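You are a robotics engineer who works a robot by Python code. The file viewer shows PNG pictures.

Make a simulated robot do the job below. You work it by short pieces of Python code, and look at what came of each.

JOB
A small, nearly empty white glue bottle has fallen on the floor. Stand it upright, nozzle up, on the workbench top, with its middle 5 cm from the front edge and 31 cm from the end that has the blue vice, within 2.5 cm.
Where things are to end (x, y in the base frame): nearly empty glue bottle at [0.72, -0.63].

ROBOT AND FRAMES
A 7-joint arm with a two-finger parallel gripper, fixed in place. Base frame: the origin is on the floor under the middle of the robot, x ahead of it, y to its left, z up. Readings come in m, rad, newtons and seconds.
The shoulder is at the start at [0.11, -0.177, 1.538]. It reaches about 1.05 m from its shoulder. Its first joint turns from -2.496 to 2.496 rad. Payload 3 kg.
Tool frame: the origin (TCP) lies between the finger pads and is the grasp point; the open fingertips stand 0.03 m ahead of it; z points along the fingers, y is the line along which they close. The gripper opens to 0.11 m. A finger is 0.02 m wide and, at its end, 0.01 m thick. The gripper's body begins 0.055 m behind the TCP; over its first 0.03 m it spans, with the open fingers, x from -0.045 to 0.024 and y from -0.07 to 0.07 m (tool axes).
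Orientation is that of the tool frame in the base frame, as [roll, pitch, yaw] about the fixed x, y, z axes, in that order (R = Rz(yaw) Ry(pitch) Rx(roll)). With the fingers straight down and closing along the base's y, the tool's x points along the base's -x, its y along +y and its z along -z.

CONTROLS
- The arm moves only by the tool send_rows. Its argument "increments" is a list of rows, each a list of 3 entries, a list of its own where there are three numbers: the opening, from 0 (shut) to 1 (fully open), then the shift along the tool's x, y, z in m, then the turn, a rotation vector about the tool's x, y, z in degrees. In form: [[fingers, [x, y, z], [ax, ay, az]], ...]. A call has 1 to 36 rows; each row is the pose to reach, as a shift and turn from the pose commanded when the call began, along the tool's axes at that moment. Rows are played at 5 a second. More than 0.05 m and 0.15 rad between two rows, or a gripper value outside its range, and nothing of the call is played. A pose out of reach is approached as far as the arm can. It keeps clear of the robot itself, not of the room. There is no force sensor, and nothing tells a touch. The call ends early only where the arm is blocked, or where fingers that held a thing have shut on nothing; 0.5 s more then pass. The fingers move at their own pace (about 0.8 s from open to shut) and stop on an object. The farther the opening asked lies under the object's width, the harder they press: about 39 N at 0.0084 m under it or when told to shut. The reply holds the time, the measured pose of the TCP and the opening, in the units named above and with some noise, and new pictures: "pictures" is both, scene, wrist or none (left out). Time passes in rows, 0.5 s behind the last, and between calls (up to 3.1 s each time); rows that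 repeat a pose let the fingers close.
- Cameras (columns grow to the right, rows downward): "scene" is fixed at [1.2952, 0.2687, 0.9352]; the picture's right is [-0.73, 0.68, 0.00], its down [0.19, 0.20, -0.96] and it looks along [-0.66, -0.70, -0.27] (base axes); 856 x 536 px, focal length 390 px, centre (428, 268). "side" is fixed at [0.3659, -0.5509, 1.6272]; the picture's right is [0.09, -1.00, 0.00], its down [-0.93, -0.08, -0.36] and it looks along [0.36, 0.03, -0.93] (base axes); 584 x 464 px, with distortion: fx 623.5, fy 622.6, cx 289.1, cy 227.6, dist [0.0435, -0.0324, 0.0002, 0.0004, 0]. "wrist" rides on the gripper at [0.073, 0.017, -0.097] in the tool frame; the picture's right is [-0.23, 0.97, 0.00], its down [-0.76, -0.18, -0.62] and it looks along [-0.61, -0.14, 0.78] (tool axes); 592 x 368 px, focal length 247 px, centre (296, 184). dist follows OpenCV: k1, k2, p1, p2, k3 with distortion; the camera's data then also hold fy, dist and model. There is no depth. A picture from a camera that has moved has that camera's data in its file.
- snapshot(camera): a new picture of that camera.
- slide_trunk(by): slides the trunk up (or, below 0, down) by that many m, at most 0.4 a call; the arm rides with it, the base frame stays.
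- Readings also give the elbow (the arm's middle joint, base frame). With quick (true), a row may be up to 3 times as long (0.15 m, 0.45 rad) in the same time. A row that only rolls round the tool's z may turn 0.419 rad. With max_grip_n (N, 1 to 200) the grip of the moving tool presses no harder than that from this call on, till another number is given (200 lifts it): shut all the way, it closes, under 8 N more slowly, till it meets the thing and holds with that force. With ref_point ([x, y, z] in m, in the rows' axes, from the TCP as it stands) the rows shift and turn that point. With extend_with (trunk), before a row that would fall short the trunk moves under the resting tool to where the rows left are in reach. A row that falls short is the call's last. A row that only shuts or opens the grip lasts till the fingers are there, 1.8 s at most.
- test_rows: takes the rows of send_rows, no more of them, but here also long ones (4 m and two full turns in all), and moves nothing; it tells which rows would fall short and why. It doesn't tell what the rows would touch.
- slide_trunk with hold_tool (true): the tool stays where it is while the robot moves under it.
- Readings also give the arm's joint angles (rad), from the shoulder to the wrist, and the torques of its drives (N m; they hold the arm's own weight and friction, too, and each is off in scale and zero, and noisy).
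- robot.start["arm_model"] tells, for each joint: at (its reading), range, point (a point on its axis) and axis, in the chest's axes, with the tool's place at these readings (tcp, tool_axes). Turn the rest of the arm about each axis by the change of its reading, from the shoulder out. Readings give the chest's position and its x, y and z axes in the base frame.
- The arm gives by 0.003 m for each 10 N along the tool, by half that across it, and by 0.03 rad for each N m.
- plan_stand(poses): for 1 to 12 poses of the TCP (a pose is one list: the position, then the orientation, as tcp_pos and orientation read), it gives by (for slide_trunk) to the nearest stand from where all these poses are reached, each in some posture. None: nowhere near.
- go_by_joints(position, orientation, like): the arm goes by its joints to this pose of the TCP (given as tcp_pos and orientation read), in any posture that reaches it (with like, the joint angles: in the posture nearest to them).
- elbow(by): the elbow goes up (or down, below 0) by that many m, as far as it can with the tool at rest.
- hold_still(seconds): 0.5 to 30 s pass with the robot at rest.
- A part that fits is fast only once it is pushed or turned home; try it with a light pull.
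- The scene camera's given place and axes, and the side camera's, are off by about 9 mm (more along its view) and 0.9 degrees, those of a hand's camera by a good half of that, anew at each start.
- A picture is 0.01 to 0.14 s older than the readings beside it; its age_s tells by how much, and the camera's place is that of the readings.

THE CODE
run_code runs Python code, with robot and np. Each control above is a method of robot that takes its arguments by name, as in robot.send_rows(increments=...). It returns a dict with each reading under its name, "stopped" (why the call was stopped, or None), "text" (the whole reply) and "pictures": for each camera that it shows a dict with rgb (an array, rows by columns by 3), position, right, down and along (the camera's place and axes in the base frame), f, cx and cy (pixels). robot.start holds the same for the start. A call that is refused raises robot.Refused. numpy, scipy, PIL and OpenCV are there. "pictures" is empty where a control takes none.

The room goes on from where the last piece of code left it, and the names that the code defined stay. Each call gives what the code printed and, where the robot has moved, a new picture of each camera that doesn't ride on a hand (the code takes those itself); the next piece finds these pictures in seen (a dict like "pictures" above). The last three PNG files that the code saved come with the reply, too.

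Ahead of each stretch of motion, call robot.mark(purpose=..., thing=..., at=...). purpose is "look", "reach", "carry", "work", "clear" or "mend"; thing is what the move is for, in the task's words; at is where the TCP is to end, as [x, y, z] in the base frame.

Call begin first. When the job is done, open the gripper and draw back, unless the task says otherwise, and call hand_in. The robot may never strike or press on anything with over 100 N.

Request:
begin()

```text
The code runs in /workdir/runs/start0.
t: 0.0
tcp_pos: [0.6457, -0.4045, 1.0677]
orientation: [3.141, -0.001, 3.141]
grip_width: 0.1101
joint angles: [-0.356, 0.279, 0.62, 0.236, 0.801, -0.688, -0.328]
joint torques: [0.35, 11.94, 7.58, 2.94, -0.16, -0.05, -0.15]
elbow: [0.4411, -0.3336, 1.2695]
trunk travel left (down, up): [-0.845, 0.045]
chest position: [0.0025, -0.0031, 1.453]
chest axes: [[1.0, -0.0002, -0.0018], [0.0002, 1.0, 0.002], [0.0018, -0.002, 1.0]]
at 0 s; pictures: scene, side
```

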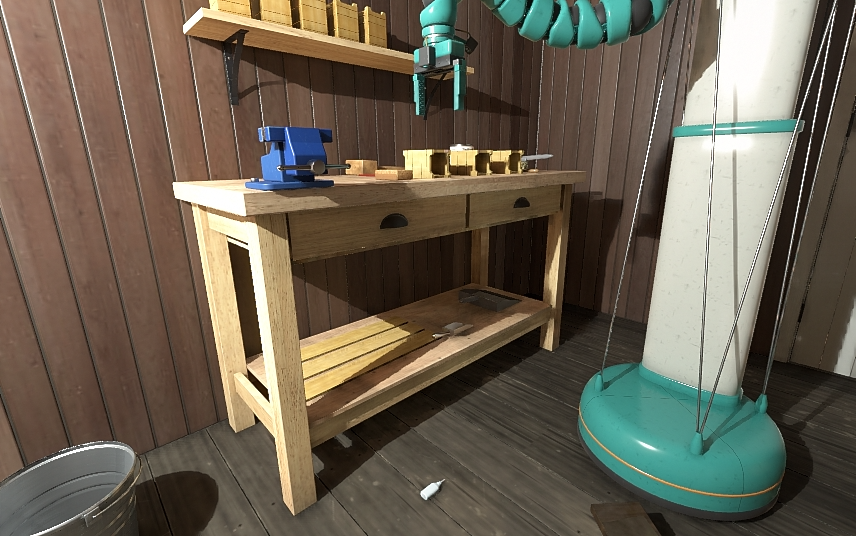

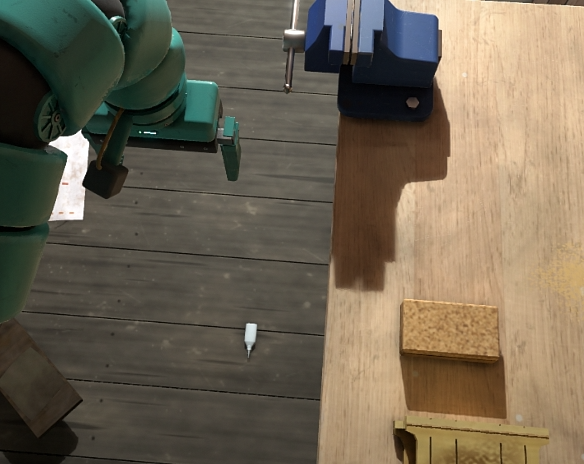

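```python
import numpy as np, cv2
from PIL import Image
s=robot.start
for k,v in s.items():
    if k!='pictures': print(k,v)
for c,p in s['pictures'].items():
    print(c,{k:v for k,v in p.items() if k!='rgb'})
w=robot.snapshot(camera='wrist')
print(w['text'])
p=w['pictures']['wrist'];print({k:v for k,v in p.items() if k!='rgb'})
Image.fromarray(p['rgb']).resize((1184,736),Image.LANCZOS).save('w.png')
Image.fromarray(s['pictures']['scene']['rgb']).resize((1712,1072),Image.LANCZOS).save('sc.png')
Image.fromarray(s['pictures']['side']['rgb']).resize((1168,928),Image.LANCZOS).save('si.png')
```

```text
stopped None
text t: 0.0
tcp_pos: [0.6457, -0.4045, 1.0677]
orientation: [3.141, -0.001, 3.141]
grip_width: 0.1101
joint angles: [-0.356, 0.279, 0.62, 0.236, 0.801, -0.688, -0.328]
joint torques: [0.35, 11.94, 7.58, 2.94, -0.16, -0.05, -0.15]
elbow: [0.4411, -0.3336, 1.2695]
trunk travel left (down, up): [-0.845, 0.045]
chest position: [0.0025, -0.0031, 1.453]
chest axes: [[1.0, -0.0002, -0.0018], [0.0002, 1.0, 0.002], [0.0018, -0.002, 1.0]]
t 0.0
tcp_pos [0.6457, -0.4045, 1.0677]
orientation [3.141, -0.001, 3.141]
grip_width 0.1101
joint angles [-0.356, 0.279, 0.62, 0.236, 0.801, -0.688, -0.328]
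joint torques [0.35, 11.94, 7.58, 2.94, -0.16, -0.05, -0.15]
elbow [0.4411, -0.3336, 1.2695]
trunk travel left (down, up) [-0.845, 0.045]
chest position [0.0025, -0.0031, 1.453]
chest axes [[1.0, -0.0002, -0.0018], [0.0002, 1.0, 0.002], [0.0018, -0.002, 1.0]]
arm_model {'at': [-0.35552, 0.27873, 0.61994, 0.23579, 0.80163, -0.68749, -0.32742], 'range': [[-2.46091, 2.46091], [-0.41888, 0.64577], [-0.62832, 0.62832], [-0.29671, 0.64577], [-2.86234, 2.86234], [-0.68068, 0.68068], [-3.00197, 3.00197]], 'point': [[0.1072, -0.1741, 0.0857], [0.1567, -0.1563, -0.1172], [0.2522, -0.1614, -0.1962], [0.438, -0.3305, -0.1822], [0.4923, -0.3488, -0.1513], [0.6414, -0.3995, -0.1859], [0.6416, -0.3997, -0.2459]], 'axis': [[0.0018, -0.002, -1.0], [1.0443, -2.8124, 0.0076], [-1.2537, -0.4695, -1.4858], [-2.1846, -2.1906, 2.5355], [0.8337, -0.2817, 0.4749], [-0.9639, -2.8409, 0.0071], [0.0026, -0.0034, -1.0]], 'slides': [False, False, False, False, False, False, False], 'tcp': [0.6419, -0.4002, -0.3809], 'tool_axes': [[-1.0, -0.0004, -0.0026], [-0.0004, 1.0, -0.0034], [0.0026, -0.0034, -1.0]]}
scene {'position': array([1.2952, 0.2687, 0.9352]), 'right': array([-0.729 ,  0.6845,  0.    ]), 'down': array([ 0.1868,  0.1989, -0.9621]), 'along': array([-0.6585, -0.7013, -0.2728]), 'f': 390.1, 'cx': 428.0, 'cy': 268.0, 'age_s': 0.115}
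wrist {'position': array([ 0.5737, -0.3881,  1.1636]), 'right': array([ 2.254e-01,  9.743e-01, -6.000e-04]), 'down': array([ 0.7626, -0.1762,  0.6224]), 'along': array([ 0.6062, -0.1408, -0.7827]), 'f': 246.9, 'cx': 296.0, 'cy': 184.0, 'age_s': 0.117}
side {'position': array([ 0.3659, -0.5509,  1.6272]), 'right': array([ 0.0907, -0.9959,  0.    ]), 'down': array([-0.9272, -0.0844, -0.3649]), 'along': array([ 0.3634,  0.0331, -0.931 ]), 'f': 623.5, 'cx': 289.1, 'cy': 227.6, 'fy': 622.6, 'dist': array([ 0.0435, -0.0324,  0.0002,  0.0004,  0.    ]), 'model': 'radial', 'age_s': 0.106}
taken
{'position': array([ 0.5737, -0.3881,  1.1636]), 'right': array([ 2.254e-01,  9.743e-01, -6.000e-04]), 'down': array([ 0.7626, -0.1762,  0.6224]), 'along': array([ 0.6062, -0.1408, -0.7827]), 'f': 246.9, 'cx': 296.0, 'cy': 184.0, 'age_s': 0.117}
at 0 s; pictures: w.png, sc.png, si.png
```

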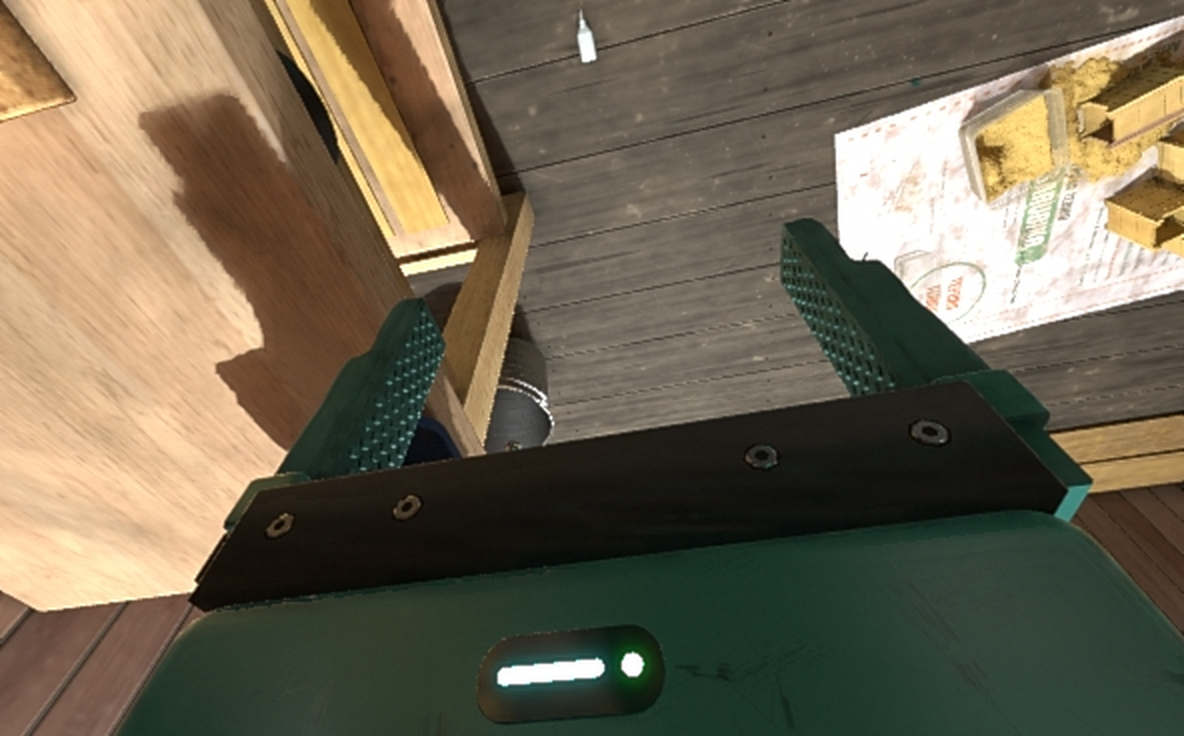

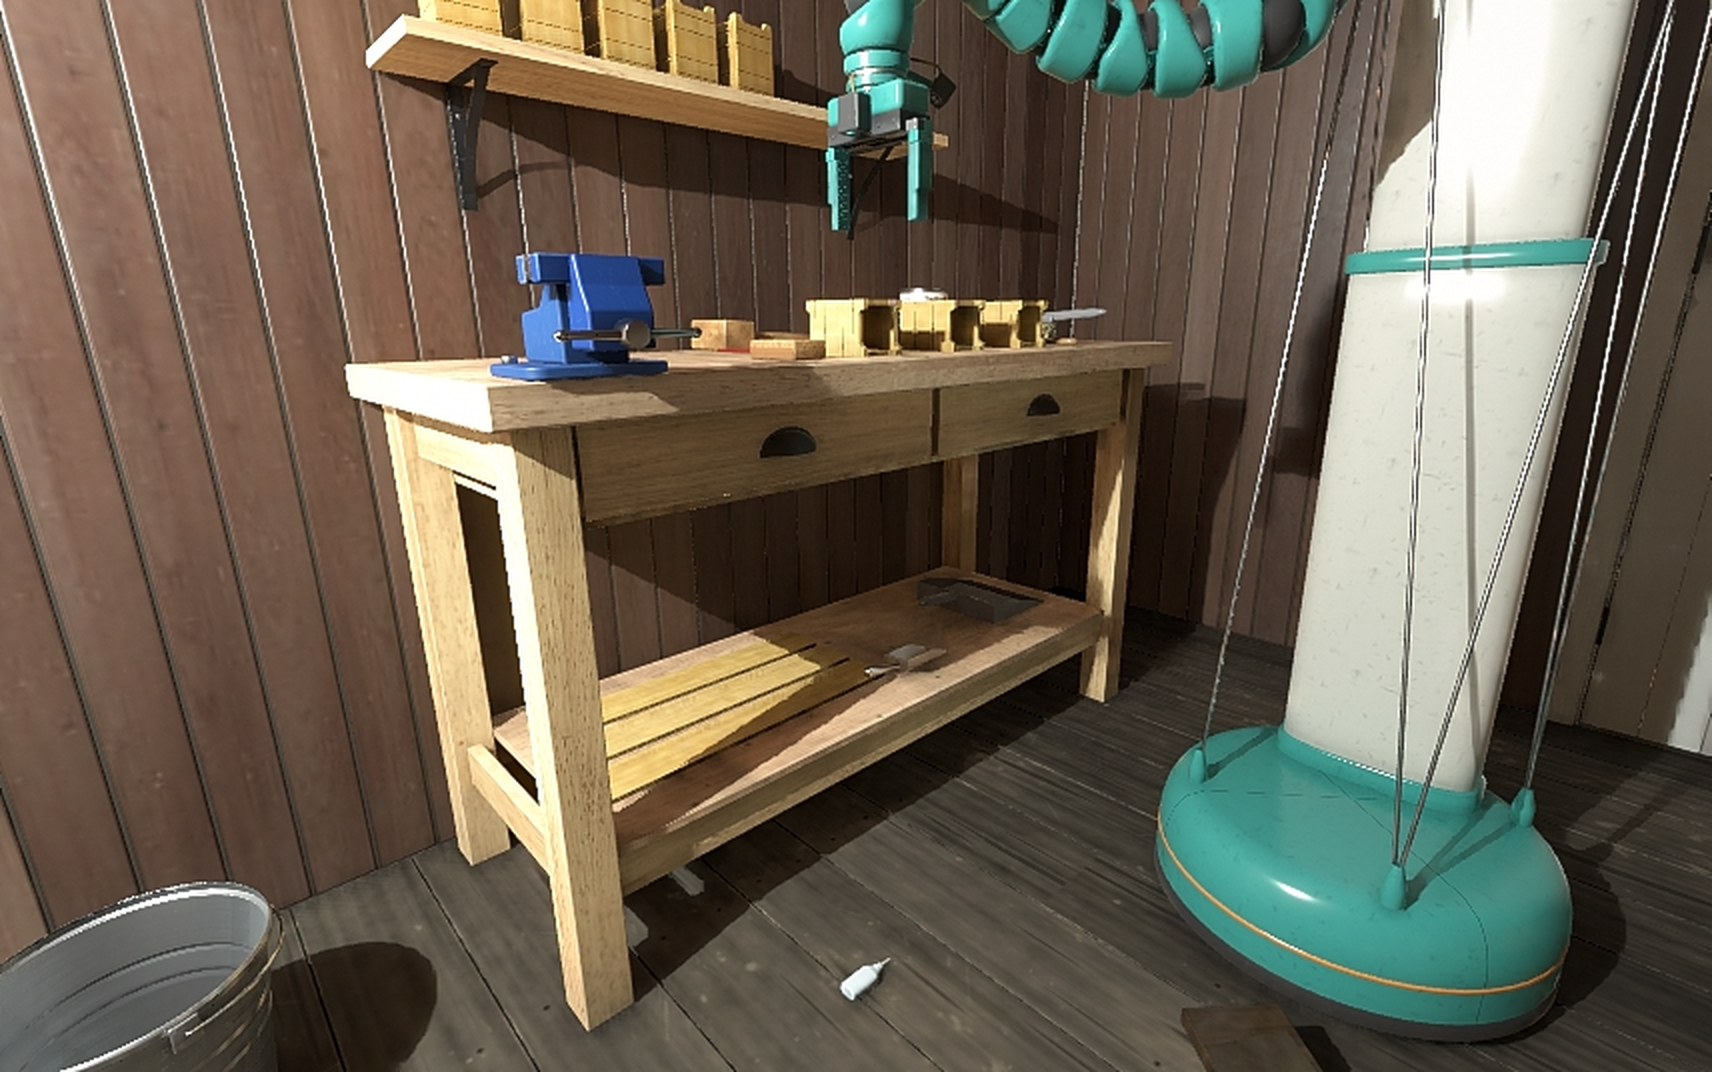

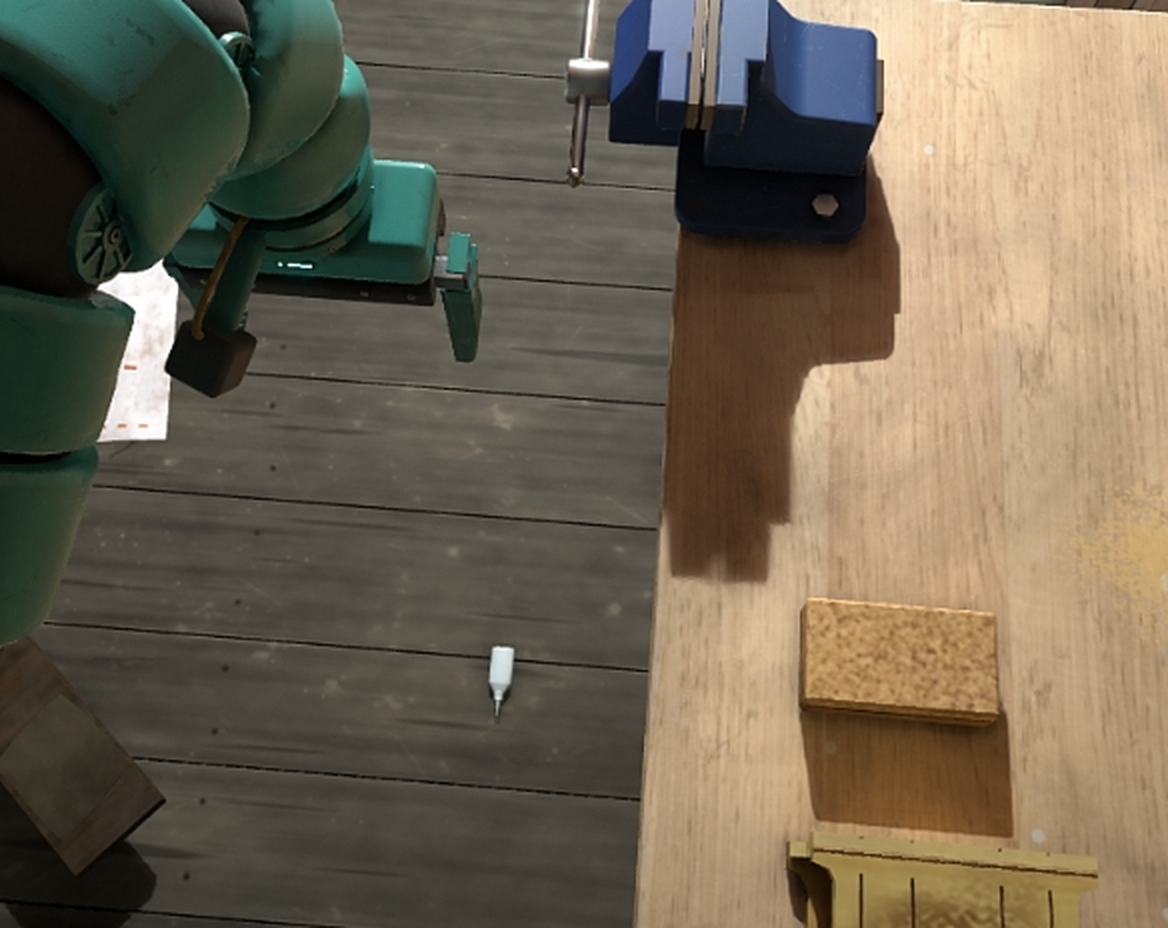

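```python
from scipy.spatial.transform import Rotation as Rot
def ray(c,u,v):
    if 'dist' in c:
        K=np.array([[c['f'],0,c['cx']],[0,c['fy'],c['cy']],[0,0,1]])
        x,y=cv2.undistortPoints(np.array([[[u,v]]],float),K,np.array(c['dist']))[0,0]
    else:
        x=(u-c['cx'])/c['f'];y=(v-c['cy'])/c['f']
    d=x*np.array(c['right'])+y*np.array(c['down'])+np.array(c['along'])
    return np.array(c['position']),d/np.linalg.norm(d)
def hit(c,u,v,z):
    o,d=ray(c,u,v);return o+d*(z-o[2])/d[2]
def proj(c,P):
    q=np.array(P)-c['position'];x=q@c['right']/(q@c['along']);y=q@c['down']/(q@c['along'])
    if 'dist' in c:
        k1,k2,p1,p2,k3=c['dist'];r2=x*x+y*y;g=1+k1*r2+k2*r2*r2
        x,y=x*g+2*p1*x*y+p2*(r2+2*x*x),y*g+p1*(r2+2*y*y)+2*p2*x*y
        return np.array([c['cx']+c['f']*x,c['cy']+c['fy']*y])
    return np.array([c['cx']+c['f']*x,c['cy']+c['f']*y])
def tri(obs):
    A=np.zeros((3,3));b=np.zeros(3);rs=[]
    for c,u,v in obs:
        o,d=ray(c,u,v);M=np.eye(3)-np.outer(d,d);A+=M;b+=M@o;rs.append((o,M))
    P=np.linalg.solve(A,b);return P,[round(float(np.linalg.norm(M@(P-o))),4) for o,M in rs]
def crop(c,u,v,r,name,sc=None,grid=10):
    from PIL import ImageDraw
    im=Image.fromarray(c['rgb']).crop((u-r,v-r,u+r,v+r))
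    sc=sc or max(1,900//(2*r))
    im=im.resize((2*r*sc,2*r*sc),Image.BICUBIC);d=ImageDraw.Draw(im)
    for x in range(u-r,u+r):
        if x%grid==0: d.line([((x-u+r+.5)*sc,0),((x-u+r+.5)*sc,10)],fill=(255,0,0));d.text(((x-u+r+.5)*sc+2,10),str(x),fill=(255,255,0))
    for y in range(v-r,v+r):
        if y%grid==0: d.line([(0,(y-v+r+.5)*sc),(10,(y-v+r+.5)*sc)],fill=(255,0,0));d.text((12,(y-v+r+.5)*sc),str(y),fill=(255,255,0))
    im.save(name)
P0=s['pictures']
crop(P0['scene'],432,489,25,'a.png');crop(P0['side'],250,340,25,'b.png');crop(P0['wrist'],293,25,25,'c.png')
```

```text
at 0 s; pictures: a.png, b.png, c.png
```

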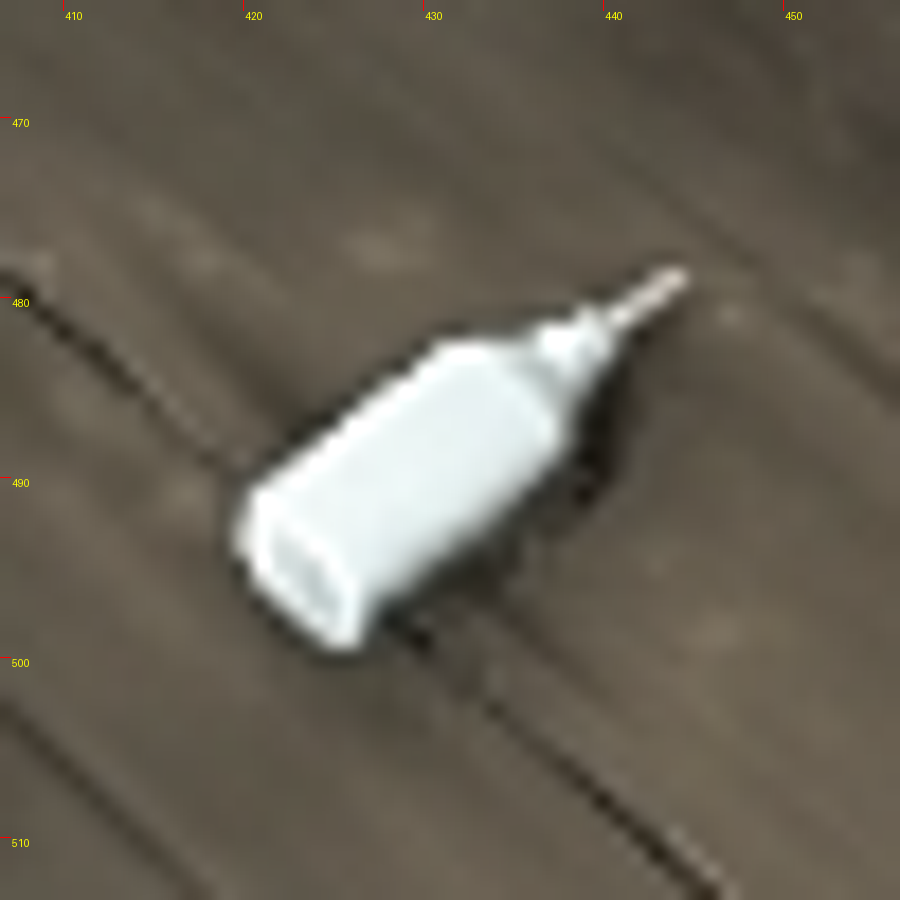

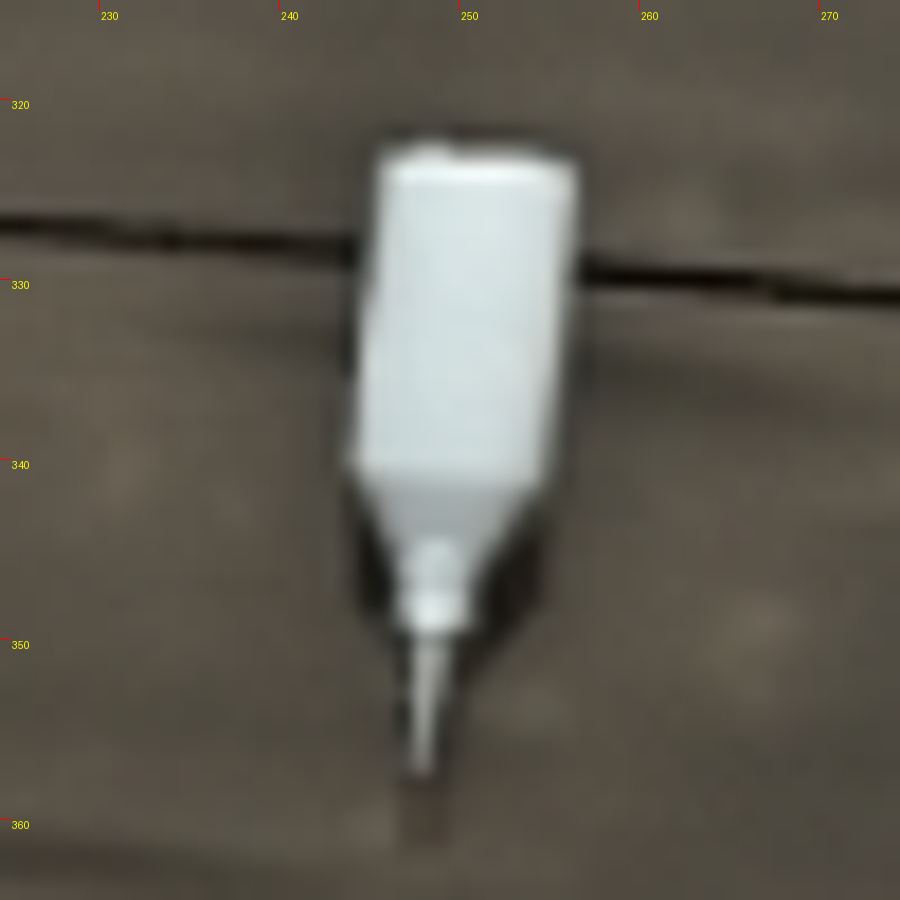

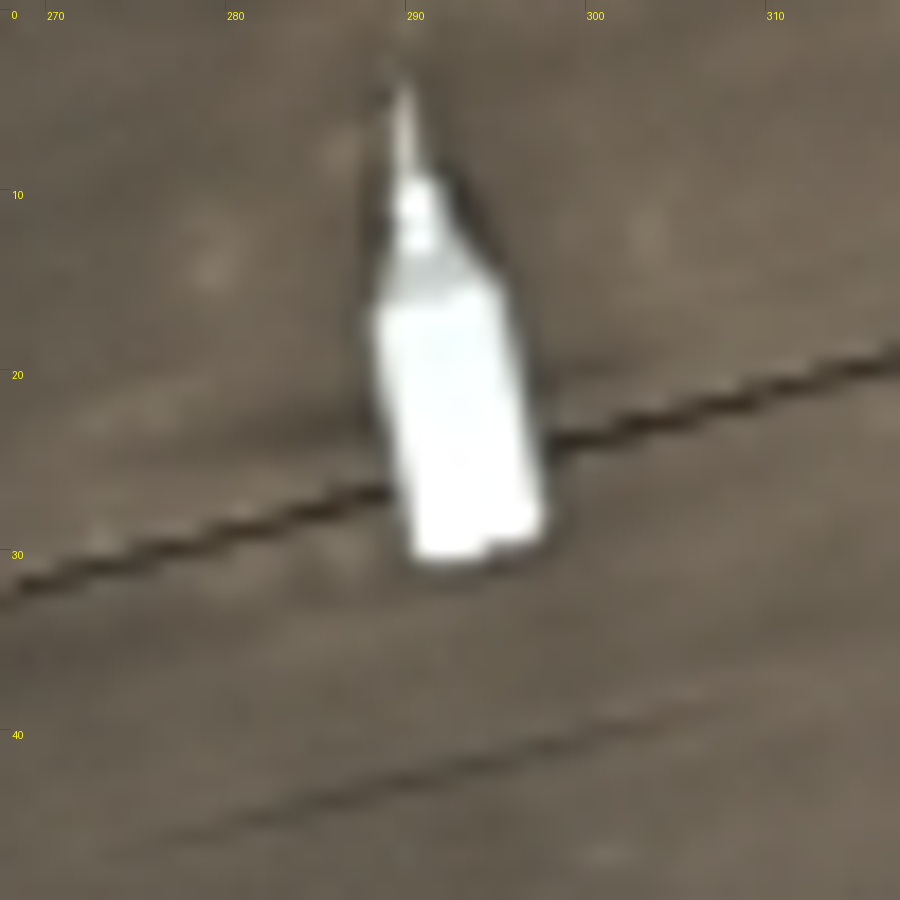

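```python
np.set_printoptions(precision=4,suppress=True)
sc,si,wr=P0['scene'],P0['side'],P0['wrist']
# +0.5: pixel centres
base=[(sc,423.5,495.7),(si,251,324),(wr,294.5,30.3)]
tip=[(sc,444.6,478.7),(si,248,357.6),(wr,290.4,4.5)]
for nm,o in (('base',base),('tip',tip)):
    print(nm,tri(o))
    for c,u,v in o: print('   ',hit(c,u,v,0.01))
print('width',hit(si,244.3,332,0.01)-hit(si,255.6,333,0.01), hit(wr,289,23,.01)-hit(wr,296.5,21.5,.01))
print('leg',hit(sc,294.5,515,0),hit(sc,317,500,0),hit(sc,552,351,0),hit(sc,236,432,0))
for z in (0.8,0.83,0.85,0.86,0.88,0.9):
    print(z,'front corner',hit(sc,245,193.5,z),'far',hit(sc,586,171,z),'back',hit(sc,173,183,z),'side edge',hit(si,339,116,z),hit(si,317.5,463,z),hit(si,560,5,z))
crop(sc,270,170,100,'a.png',grid=20);crop(sc,390,160,60,'b.png');crop(si,450,370,90,'c.png')
```

```text
base (array([ 0.7032, -0.4129,  0.0036]), [0.0225, 0.0159, 0.0119])
    [ 0.6952 -0.389   0.01  ]
    [ 0.7172 -0.4185  0.01  ]
    [ 0.702  -0.4246  0.01  ]
tip (array([ 0.6169, -0.4122,  0.0052]), [0.0219, 0.0157, 0.0086])
    [ 0.608  -0.3906  0.01  ]
    [ 0.6296 -0.4207  0.01  ]
    [ 0.6173 -0.4206  0.01  ]
width [-0.      0.0297  0.    ] [-0.0018 -0.0298  0.    ]
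leg [ 0.9869 -0.5898  0.    ] [ 0.9189 -0.5921  0.    ] [-0.3705 -0.5958  0.    ] [ 0.9898 -1.0494 -0.    ]
0.8 front corner [ 0.7606 -1.341   0.8   ] far [-2.7331 -1.6384  0.8   ] back [ 0.8186 -2.2829  0.8   ] side edge [ 0.8786 -0.5809  0.8   ] [ 0.3806 -0.5847  0.8   ] [ 1.1194 -0.9275  0.8   ]
0.83 front corner [ 0.8792 -0.9838  0.83  ] far [-1.8392 -1.2152  0.83  ] back [ 0.9243 -1.7167  0.83  ] side edge [ 0.86   -0.5798  0.83  ] [ 0.3801 -0.5835  0.83  ] [ 1.0921 -0.9139  0.83  ]
0.85 front corner [ 0.9583 -0.7457  0.85  ] far [-1.2433 -0.9331  0.85  ] back [ 0.9949 -1.3392  0.85  ] side edge [ 0.8476 -0.5791  0.85  ] [ 0.3797 -0.5827  0.85  ] [ 1.0739 -0.9048  0.85  ]
0.86 front corner [ 0.9978 -0.6267  0.86  ] far [-0.9454 -0.792   0.86  ] back [ 1.0301 -1.1505  0.86  ] side edge [ 0.8414 -0.5787  0.86  ] [ 0.3795 -0.5823  0.86  ] [ 1.0648 -0.9002  0.86  ]
0.88 front corner [ 1.0769 -0.3885  0.88  ] far [-0.3495 -0.5099  0.88  ] back [ 1.1006 -0.7731  0.88  ] side edge [ 0.829 -0.578  0.88 ] [ 0.3792 -0.5814  0.88  ] [ 1.0466 -0.8911  0.88  ]
0.9 front corner [ 1.156  -0.1504  0.9   ] far [ 0.2464 -0.2278  0.9   ] back [ 1.1711 -0.3956  0.9   ] side edge [ 0.8166 -0.5772  0.9   ] [ 0.3788 -0.5806  0.9   ] [ 1.0283 -0.882   0.9   ]
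at 0 s; pictures: a.png, b.png, c.png
```

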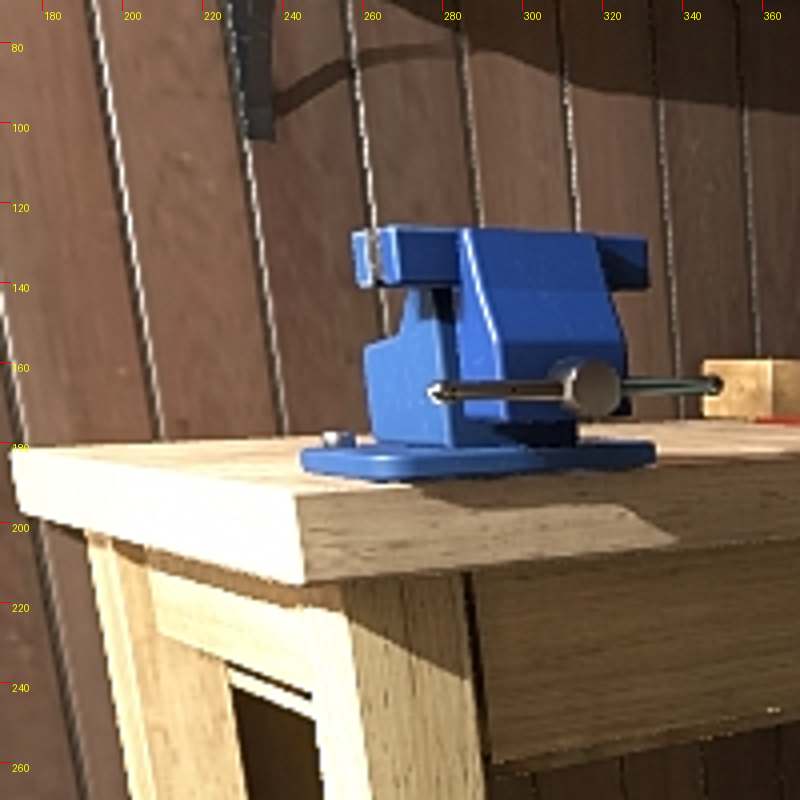

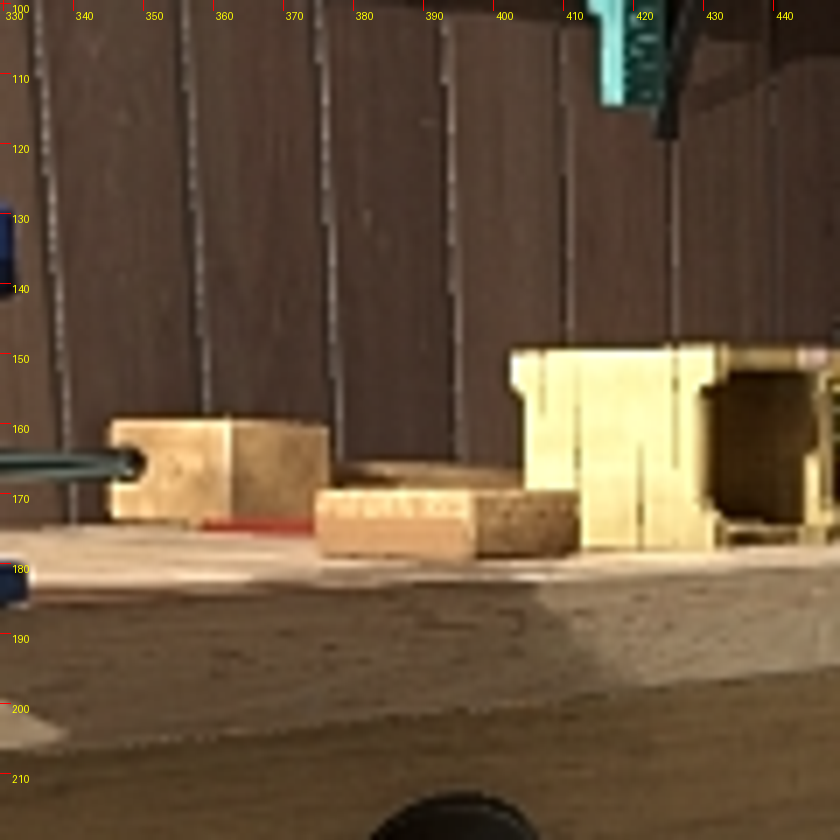

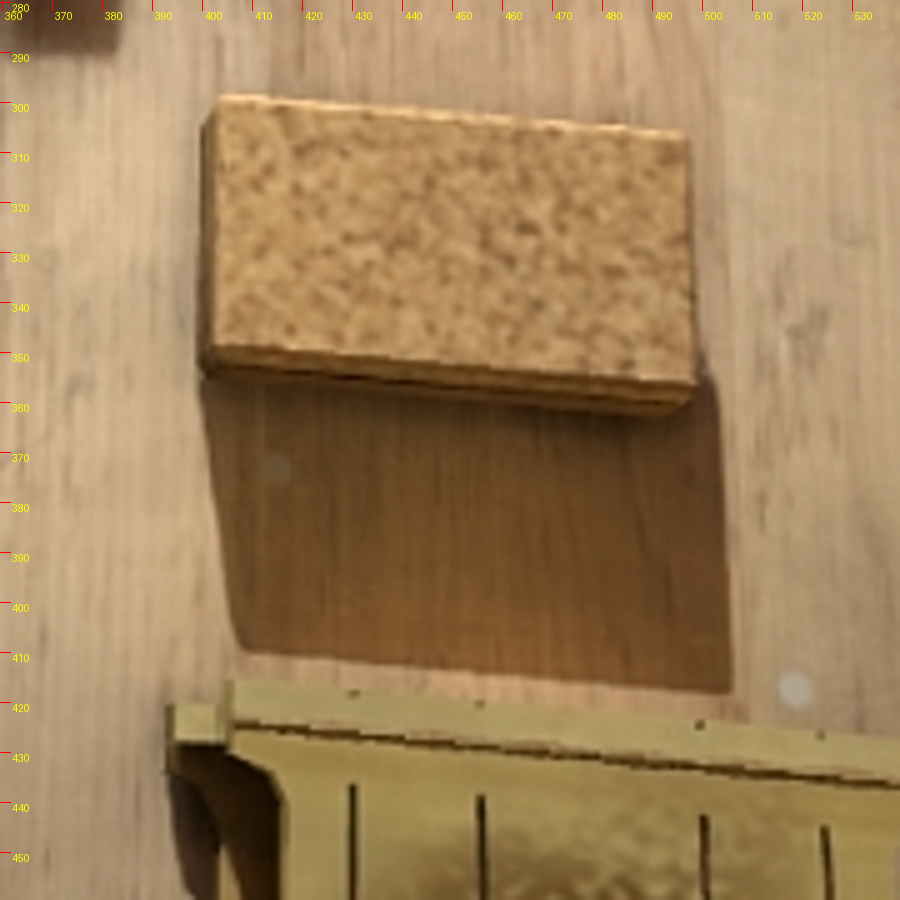

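```python
def Rgrasp(th,yaw=0):
    th=np.radians(th)
    z=np.array([np.sin(th),0,-np.cos(th)]);y=np.array([0,1.,0]);x=np.cross(y,z)
    return Rot.from_euler('z',yaw,degrees=True).as_matrix()@np.c_[x,y,z]
def Rplace(th,psi): return Rgrasp(90-th,psi)
def rpy(R): return [float(a) for a in Rot.from_matrix(R).as_euler('xyz')]
def Rm(o): return Rot.from_euler('xyz',o).as_matrix()
for th in (0,15,25,35):
    print('grasp',th,robot.plan_stand(poses=[[0.67,-0.42,0.033]+rpy(Rgrasp(th))])['text'])
for th in (20,30):
    for psi in (-20,-40,-60,-75,-90):
        print('place',th,psi,robot.plan_stand(poses=[[0.71,-0.61,0.90]+rpy(Rplace(th,psi)),[0.71,-0.61,0.96]+rpy(Rplace(th,psi))])['text'])
print(Rgrasp(25).T@[-1,0,0],Rplace(25,-50).T@[0,0,1])
```

```text
grasp 0 by: -0.8
grasp 15 by: -0.8
grasp 25 by: -0.8
grasp 35 by: -0.8
place 20 -20 by: -0.2
place 20 -40 by: -0.2
place 20 -60 by: -0.2
place 20 -75 by: -0.3
place 20 -90 by: -0.4
place 30 -20 by: -0.2
place 30 -40 by: -0.2
place 30 -60 by: -0.2
place 30 -75 by: -0.3
place 30 -90 by: -0.4
[ 0.9063  0.     -0.4226] [-0.9063  0.     -0.4226]
at 0 s; pictures: scene, side
```

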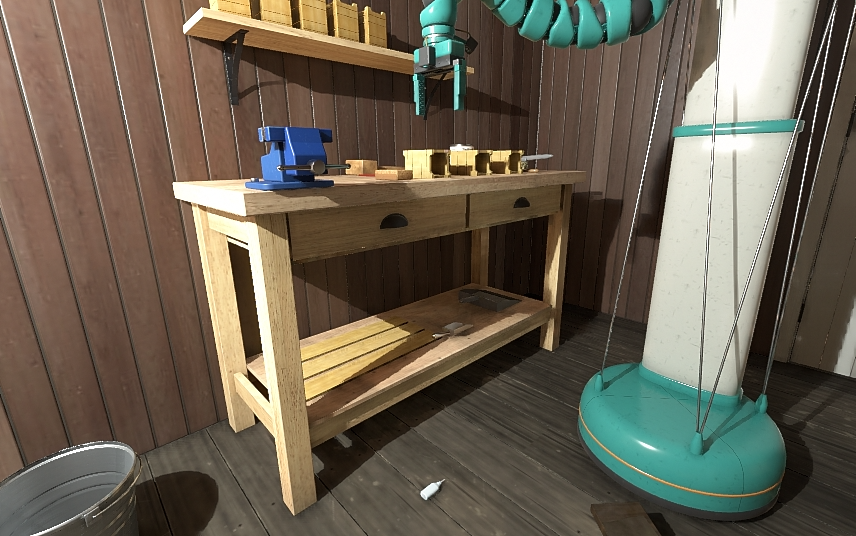

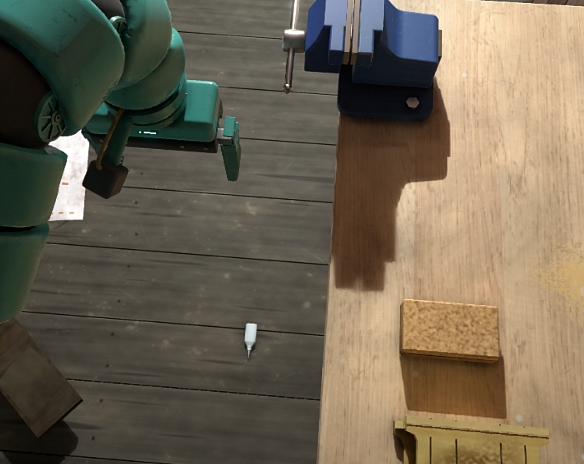

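```python
def Rplace(th,psi): return Rgrasp(90-th,psi)@np.diag([-1.,-1,1])
print(Rgrasp(25).T@[-1,0,0],Rplace(25,-50).T@[0,0,1])
for th in (15,25):
    for psi in (-40,-60,-75,-90):
        print('place',th,psi,robot.plan_stand(poses=[[0.71,-0.61,0.90]+rpy(Rplace(th,psi)),[0.71,-0.61,0.96]+rpy(Rplace(th,psi)),[0.66,-0.45,0.97]+rpy(Rplace(th,psi))])['text'], np.degrees(Rot.from_matrix(Rgrasp(th).T@Rplace(th,psi)).magnitude()))
am=s['arm_model']
def fk(q,chest):
    R=np.eye(3);t=np.zeros(3);pts=[]
    for i in range(7):
        p=np.array(am['point'][i]);pts.append(R@p+t)
        Ri=Rot.from_rotvec(np.array(am['axis'][i])*(q[i]-am['at'][i])).as_matrix()
        t=t+R@(p-Ri@p);R=R@Ri
    C=np.array(s['chest axes']).T
    return C@(R@am['tcp']+t)+chest, C@R@np.array(am['tool_axes']).T, np.array([C@p+chest for p in pts])
print(fk(s['joint angles'],np.array(s['chest position'])))
# things on the floor near the robot
print('board',[hit(si,u,v,0.05) for u,v in ((82,401),(39,437),(15,320))],[hit(sc,u,v,0.05) for u,v in ((591,504),(640,502))])
print(tri([(si,82,401),(sc,591,504)]),tri([(si,39,437),(sc,640,502)]))
print('vice handle',tri([(si,288,90),(sc,349,166)]))
print('cork',tri([(si,403.5,299),(sc,398,169.5)]),tri([(si,403.5,299),(wr,37,49)]))
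```

```text
[ 0.9063  0.     -0.4226] [ 0.9063  0.     -0.4226]
place 15 -40 by: -0.2 152.00910928221717
place 15 -60 by: -0.2 138.59037789072914
place 15 -75 by: -0.3 129.00657160467782
place 15 -90 by: -0.4 120.00000000000001
place 25 -40 by: -0.2 152.00910928221717
place 25 -60 by: -0.2 138.59037789072914
place 25 -75 by: -0.3 129.0065716046778
place 25 -90 by: -0.4 120.00000000000001
(array([ 0.6437, -0.4024,  1.0706]), array([[-1.    , -0.0014,  0.0004],
       [-0.0014,  1.    , -0.0017],
       [-0.0004, -0.0017, -1.    ]]), array([[ 0.1098, -0.1774,  1.5382],
       [ 0.1589, -0.1592,  1.3352],
       [ 0.2544, -0.1641,  1.2561],
       [ 0.4402, -0.3332,  1.2695],
       [ 0.4945, -0.3515,  1.3004],
       [ 0.6436, -0.4021,  1.2656],
       [ 0.6437, -0.4022,  1.2056]]))
board [array([ 0.4836, -0.0337,  0.05  ]), array([0.3934, 0.0498, 0.05  ]), array([0.6658, 0.1784, 0.05  ])] [array([ 0.4149, -0.0367,  0.05  ]), array([0.3134, 0.05  , 0.05  ])]
(array([ 0.472 , -0.0335,  0.0949]), [0.0166, 0.0166]) (array([0.3841, 0.0484, 0.1002]), [0.0186, 0.0186])
vice handle (array([ 0.8241, -0.5014,  0.9224]), [0.0116, 0.0116])
cork (array([ 0.5593, -0.6609,  0.9047]), [0.0123, 0.0123]) (array([ 0.5694, -0.6703,  0.8729]), [0.0092, 0.0092])
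at 0 s; pictures: scene, side
```

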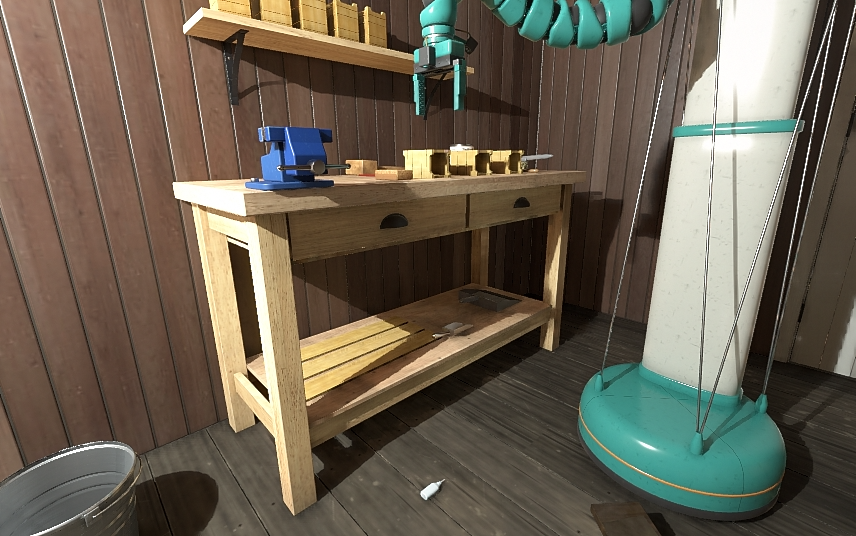

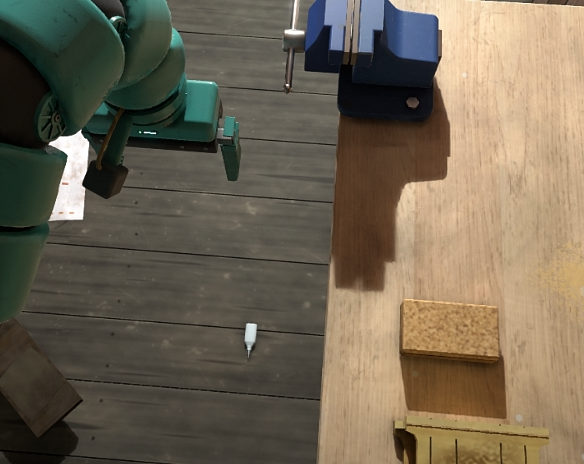

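```python
from scipy.spatial.transform import Slerp
def rel(p0,R0,p,R,g):
    return [float(g),[float(a) for a in R0.T@(np.array(p)-p0)],[float(a) for a in Rot.from_matrix(R0.T@R).as_rotvec(degrees=True)]]
p0=np.array(s['tcp_pos']);R0=Rm(s['orientation'])
for tr in (0.25,0.4):
  for psi in (-55,-70,-85):
    th=22
    wp=[([0.67,-0.42,0.833],Rgrasp(th)),([0.66,-0.41,0.92],Rgrasp(th)),([0.66,-0.45,0.96+tr],Rplace(th,psi)),([0.71,-0.61,0.95+tr],Rplace(th,psi)),([0.71,-0.61,0.90+tr],Rplace(th,psi))]
    r=robot.test_rows(increments=[rel(p0,R0,p,R,1) for p,R in wp]);print(tr,psi,r['text'])
print({k:v for k,v in r.items() if k!='pictures'})
```

```text
0.25 -55 every row is in reach
0.25 -70 every row is in reach
0.25 -85 every row is in reach
0.4 -55 would fall short: row 3, 4 (row 3: joint 3, 6 at its end (1 is at the shoulder); short by 0.223 m and 1.257 rad; another posture of the arm reaches the last pose; with extend_with the robot looks for a place from which the rows are in reach)
0.4 -70 would fall short: row 3 (row 3: joint 3, 6 at its end (1 is at the shoulder); short by 0.239 m and 1.239 rad; another posture of the arm reaches the last pose; with extend_with the robot looks for a place from which the rows are in reach)
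0.4 -85 every row is in reach
{'stopped': None, 'text': 'every row is in reach', 'every row is in reach': ''}
at 0 s; pictures: scene, side
```

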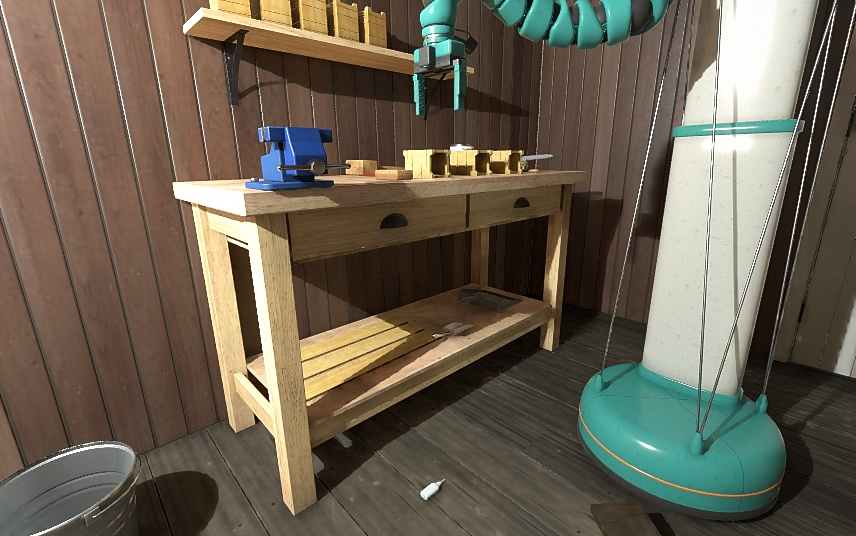

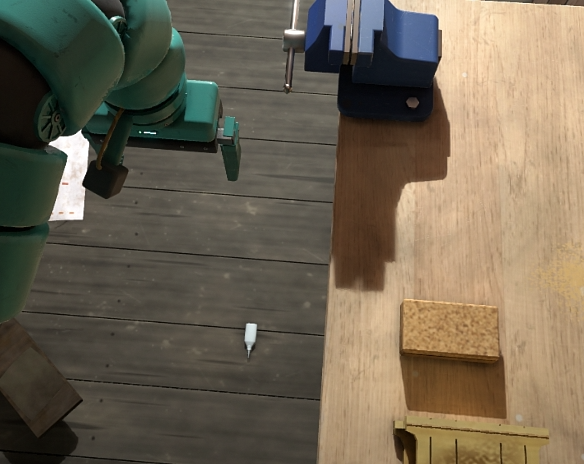

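```python
robot.mark(purpose="reach",thing="nearly empty glue bottle",at=[0.67,-0.42,0.034])
W=[wr];RD=[s]
for i in range(2):
    r=robot.slide_trunk(by=-0.4);print(r['text']);RD.append(r)
    W.append(robot.snapshot(camera='wrist')['pictures']['wrist'])
    Image.fromarray(W[-1]['rgb']).resize((1184,736),Image.LANCZOS).save(f'w{i}.png')
    if r['stopped']: break
```

```text
t: 5.4
tcp_pos: [0.6458, -0.4042, 0.6665]
orientation: [3.14, -0.001, 3.141]
grip_width: 0.1101
joint angles: [-0.354, 0.279, 0.616, 0.234, 0.792, -0.686, -0.332]
joint torques: [0.7, 11.54, 7.62, 3.0, -0.15, -0.11, -0.14]
elbow: [0.4398, -0.3336, 0.8713]
trunk travel left (down, up): [-0.445, 0.445]
chest position: [0.0014, -0.0024, 1.0556]
chest axes: [[1.0, 0.0, -0.0018], [0.0, 1.0, 0.002], [0.0018, -0.002, 1.0]]
t: 11.0
tcp_pos: [0.6454, -0.4019, 0.2677]
orientation: [3.14, -0.001, 3.141]
grip_width: 0.1101
joint angles: [-0.353, 0.281, 0.616, 0.236, 0.794, -0.688, -0.33]
joint torques: [0.73, 12.33, 7.24, 3.26, -0.23, -0.18, -0.21]
elbow: [0.4402, -0.3348, 0.4713]
trunk travel left (down, up): [-0.045, 0.845]
chest position: [0.0007, -0.0017, 0.6536]
chest axes: [[1.0, 0.0, -0.0018], [0.0, 1.0, 0.002], [0.0018, -0.002, 1.0]]
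at 11 s; pictures: scene, side, w0.png, w1.png
```

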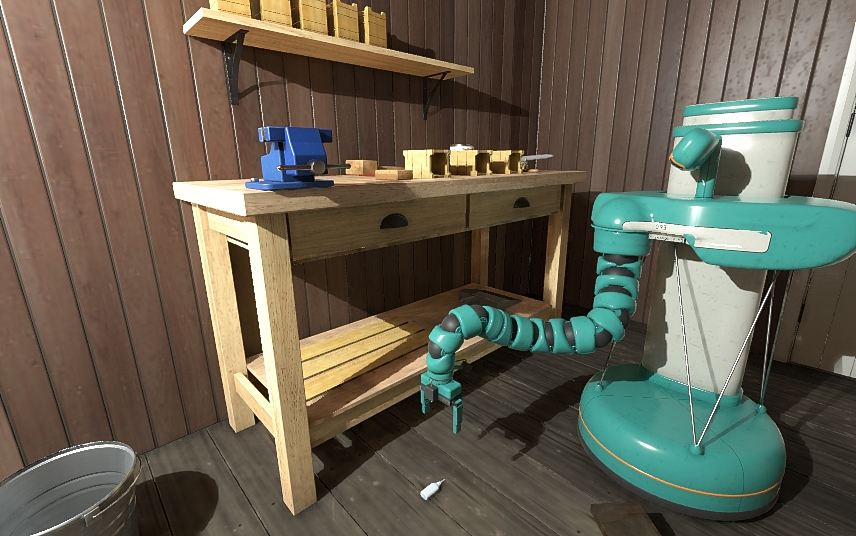

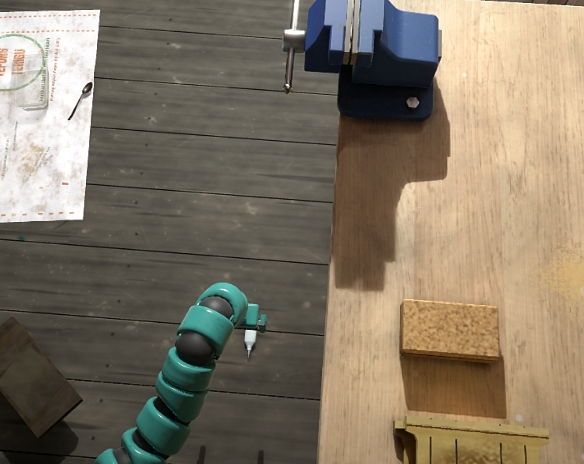

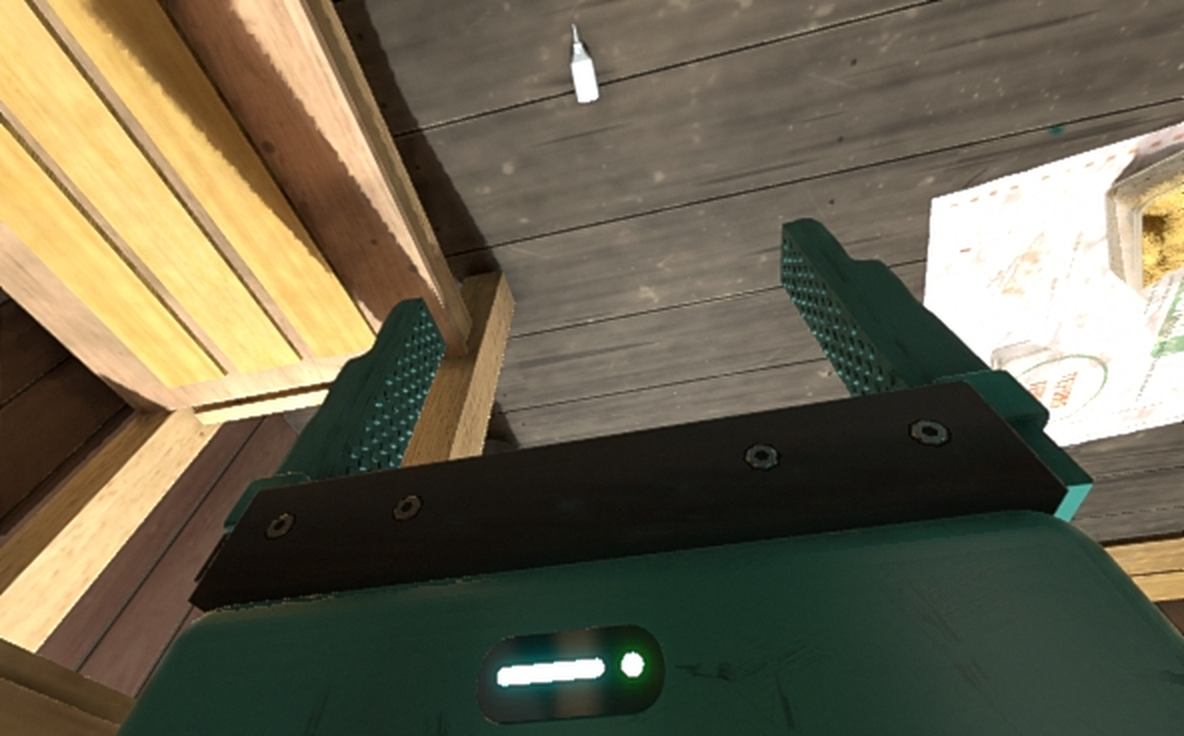

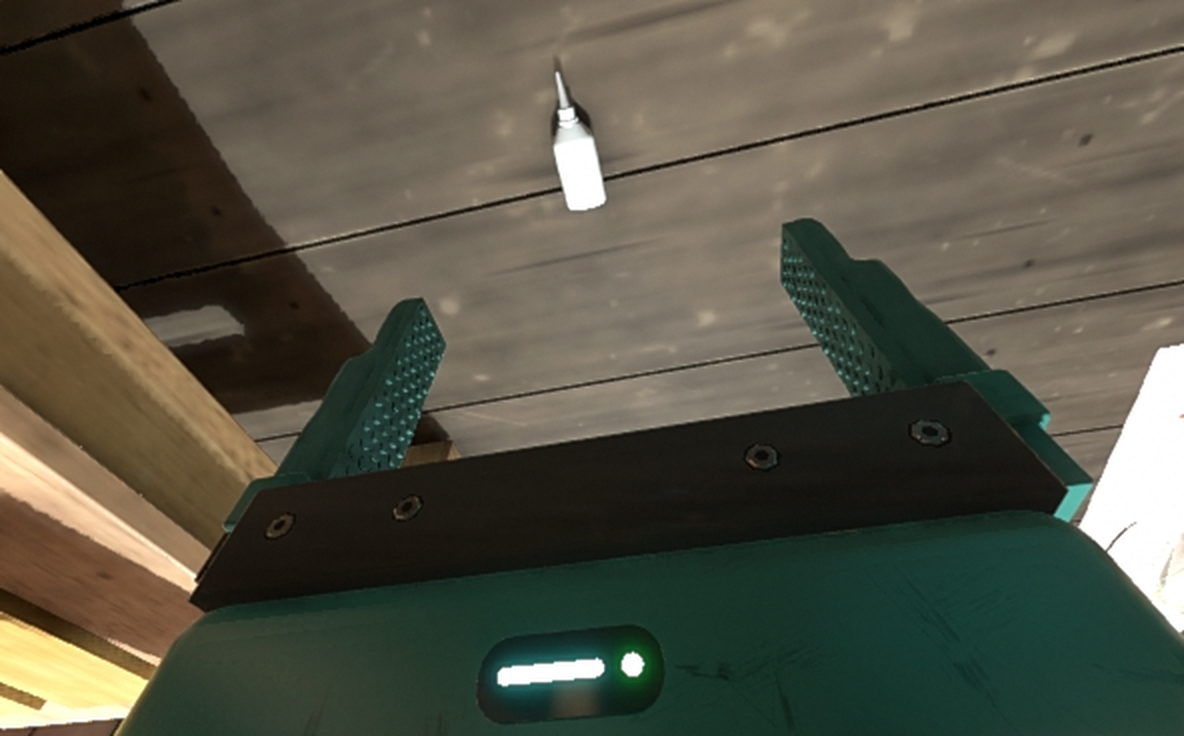

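```python
def avgsnap(cam='wrist',n=6):
    ps=[robot.snapshot(camera=cam)['pictures'][cam] for _ in range(n)]
    c=dict(ps[-1]);c['rgb']=np.mean([p['rgb'].astype(float) for p in ps],0).round().astype(np.uint8)
    for k in ('position','right','down','along'): c[k]=np.mean([p[k] for p in ps],0)
    print('sd',np.std([p['position'] for p in ps],0))
    return c
c=avgsnap();W[2]=c
S2=dict(seen)
print({k:v for k,v in c.items() if k!='rgb'})
crop(c,290,66,45,'a.png');crop(c,205,170,30,'b.png');crop(c,405,130,30,'c.png')
r=RD[-1];p=np.array(r['tcp_pos']);R=Rm(r['orientation'])
print(R.T@(c['position']-p))
for y in (-.055,.055):
    for x in (.01,-.01): print(x,y,proj(c,p+R@[x,y,.03]))
```

```text
sd [0. 0. 0.]
{'position': array([ 0.5733, -0.3867,  0.3654]), 'right': array([0.2285, 0.9735, 0.0003]), 'down': array([ 0.7623, -0.1791,  0.6219]), 'along': array([ 0.6055, -0.1418, -0.7831]), 'f': 246.9, 'cx': 296.0, 'cy': 184.0, 'age_s': 0.124}
[ 0.0722  0.0153 -0.0976]
0.01 -0.055 [205.403  151.1901]
-0.01 -0.055 [219.3302 177.2363]
0.01 0.055 [395.1321 110.6984]
-0.01 0.055 [394.5993 142.9935]
at 11 s; pictures: a.png, b.png, c.png
```

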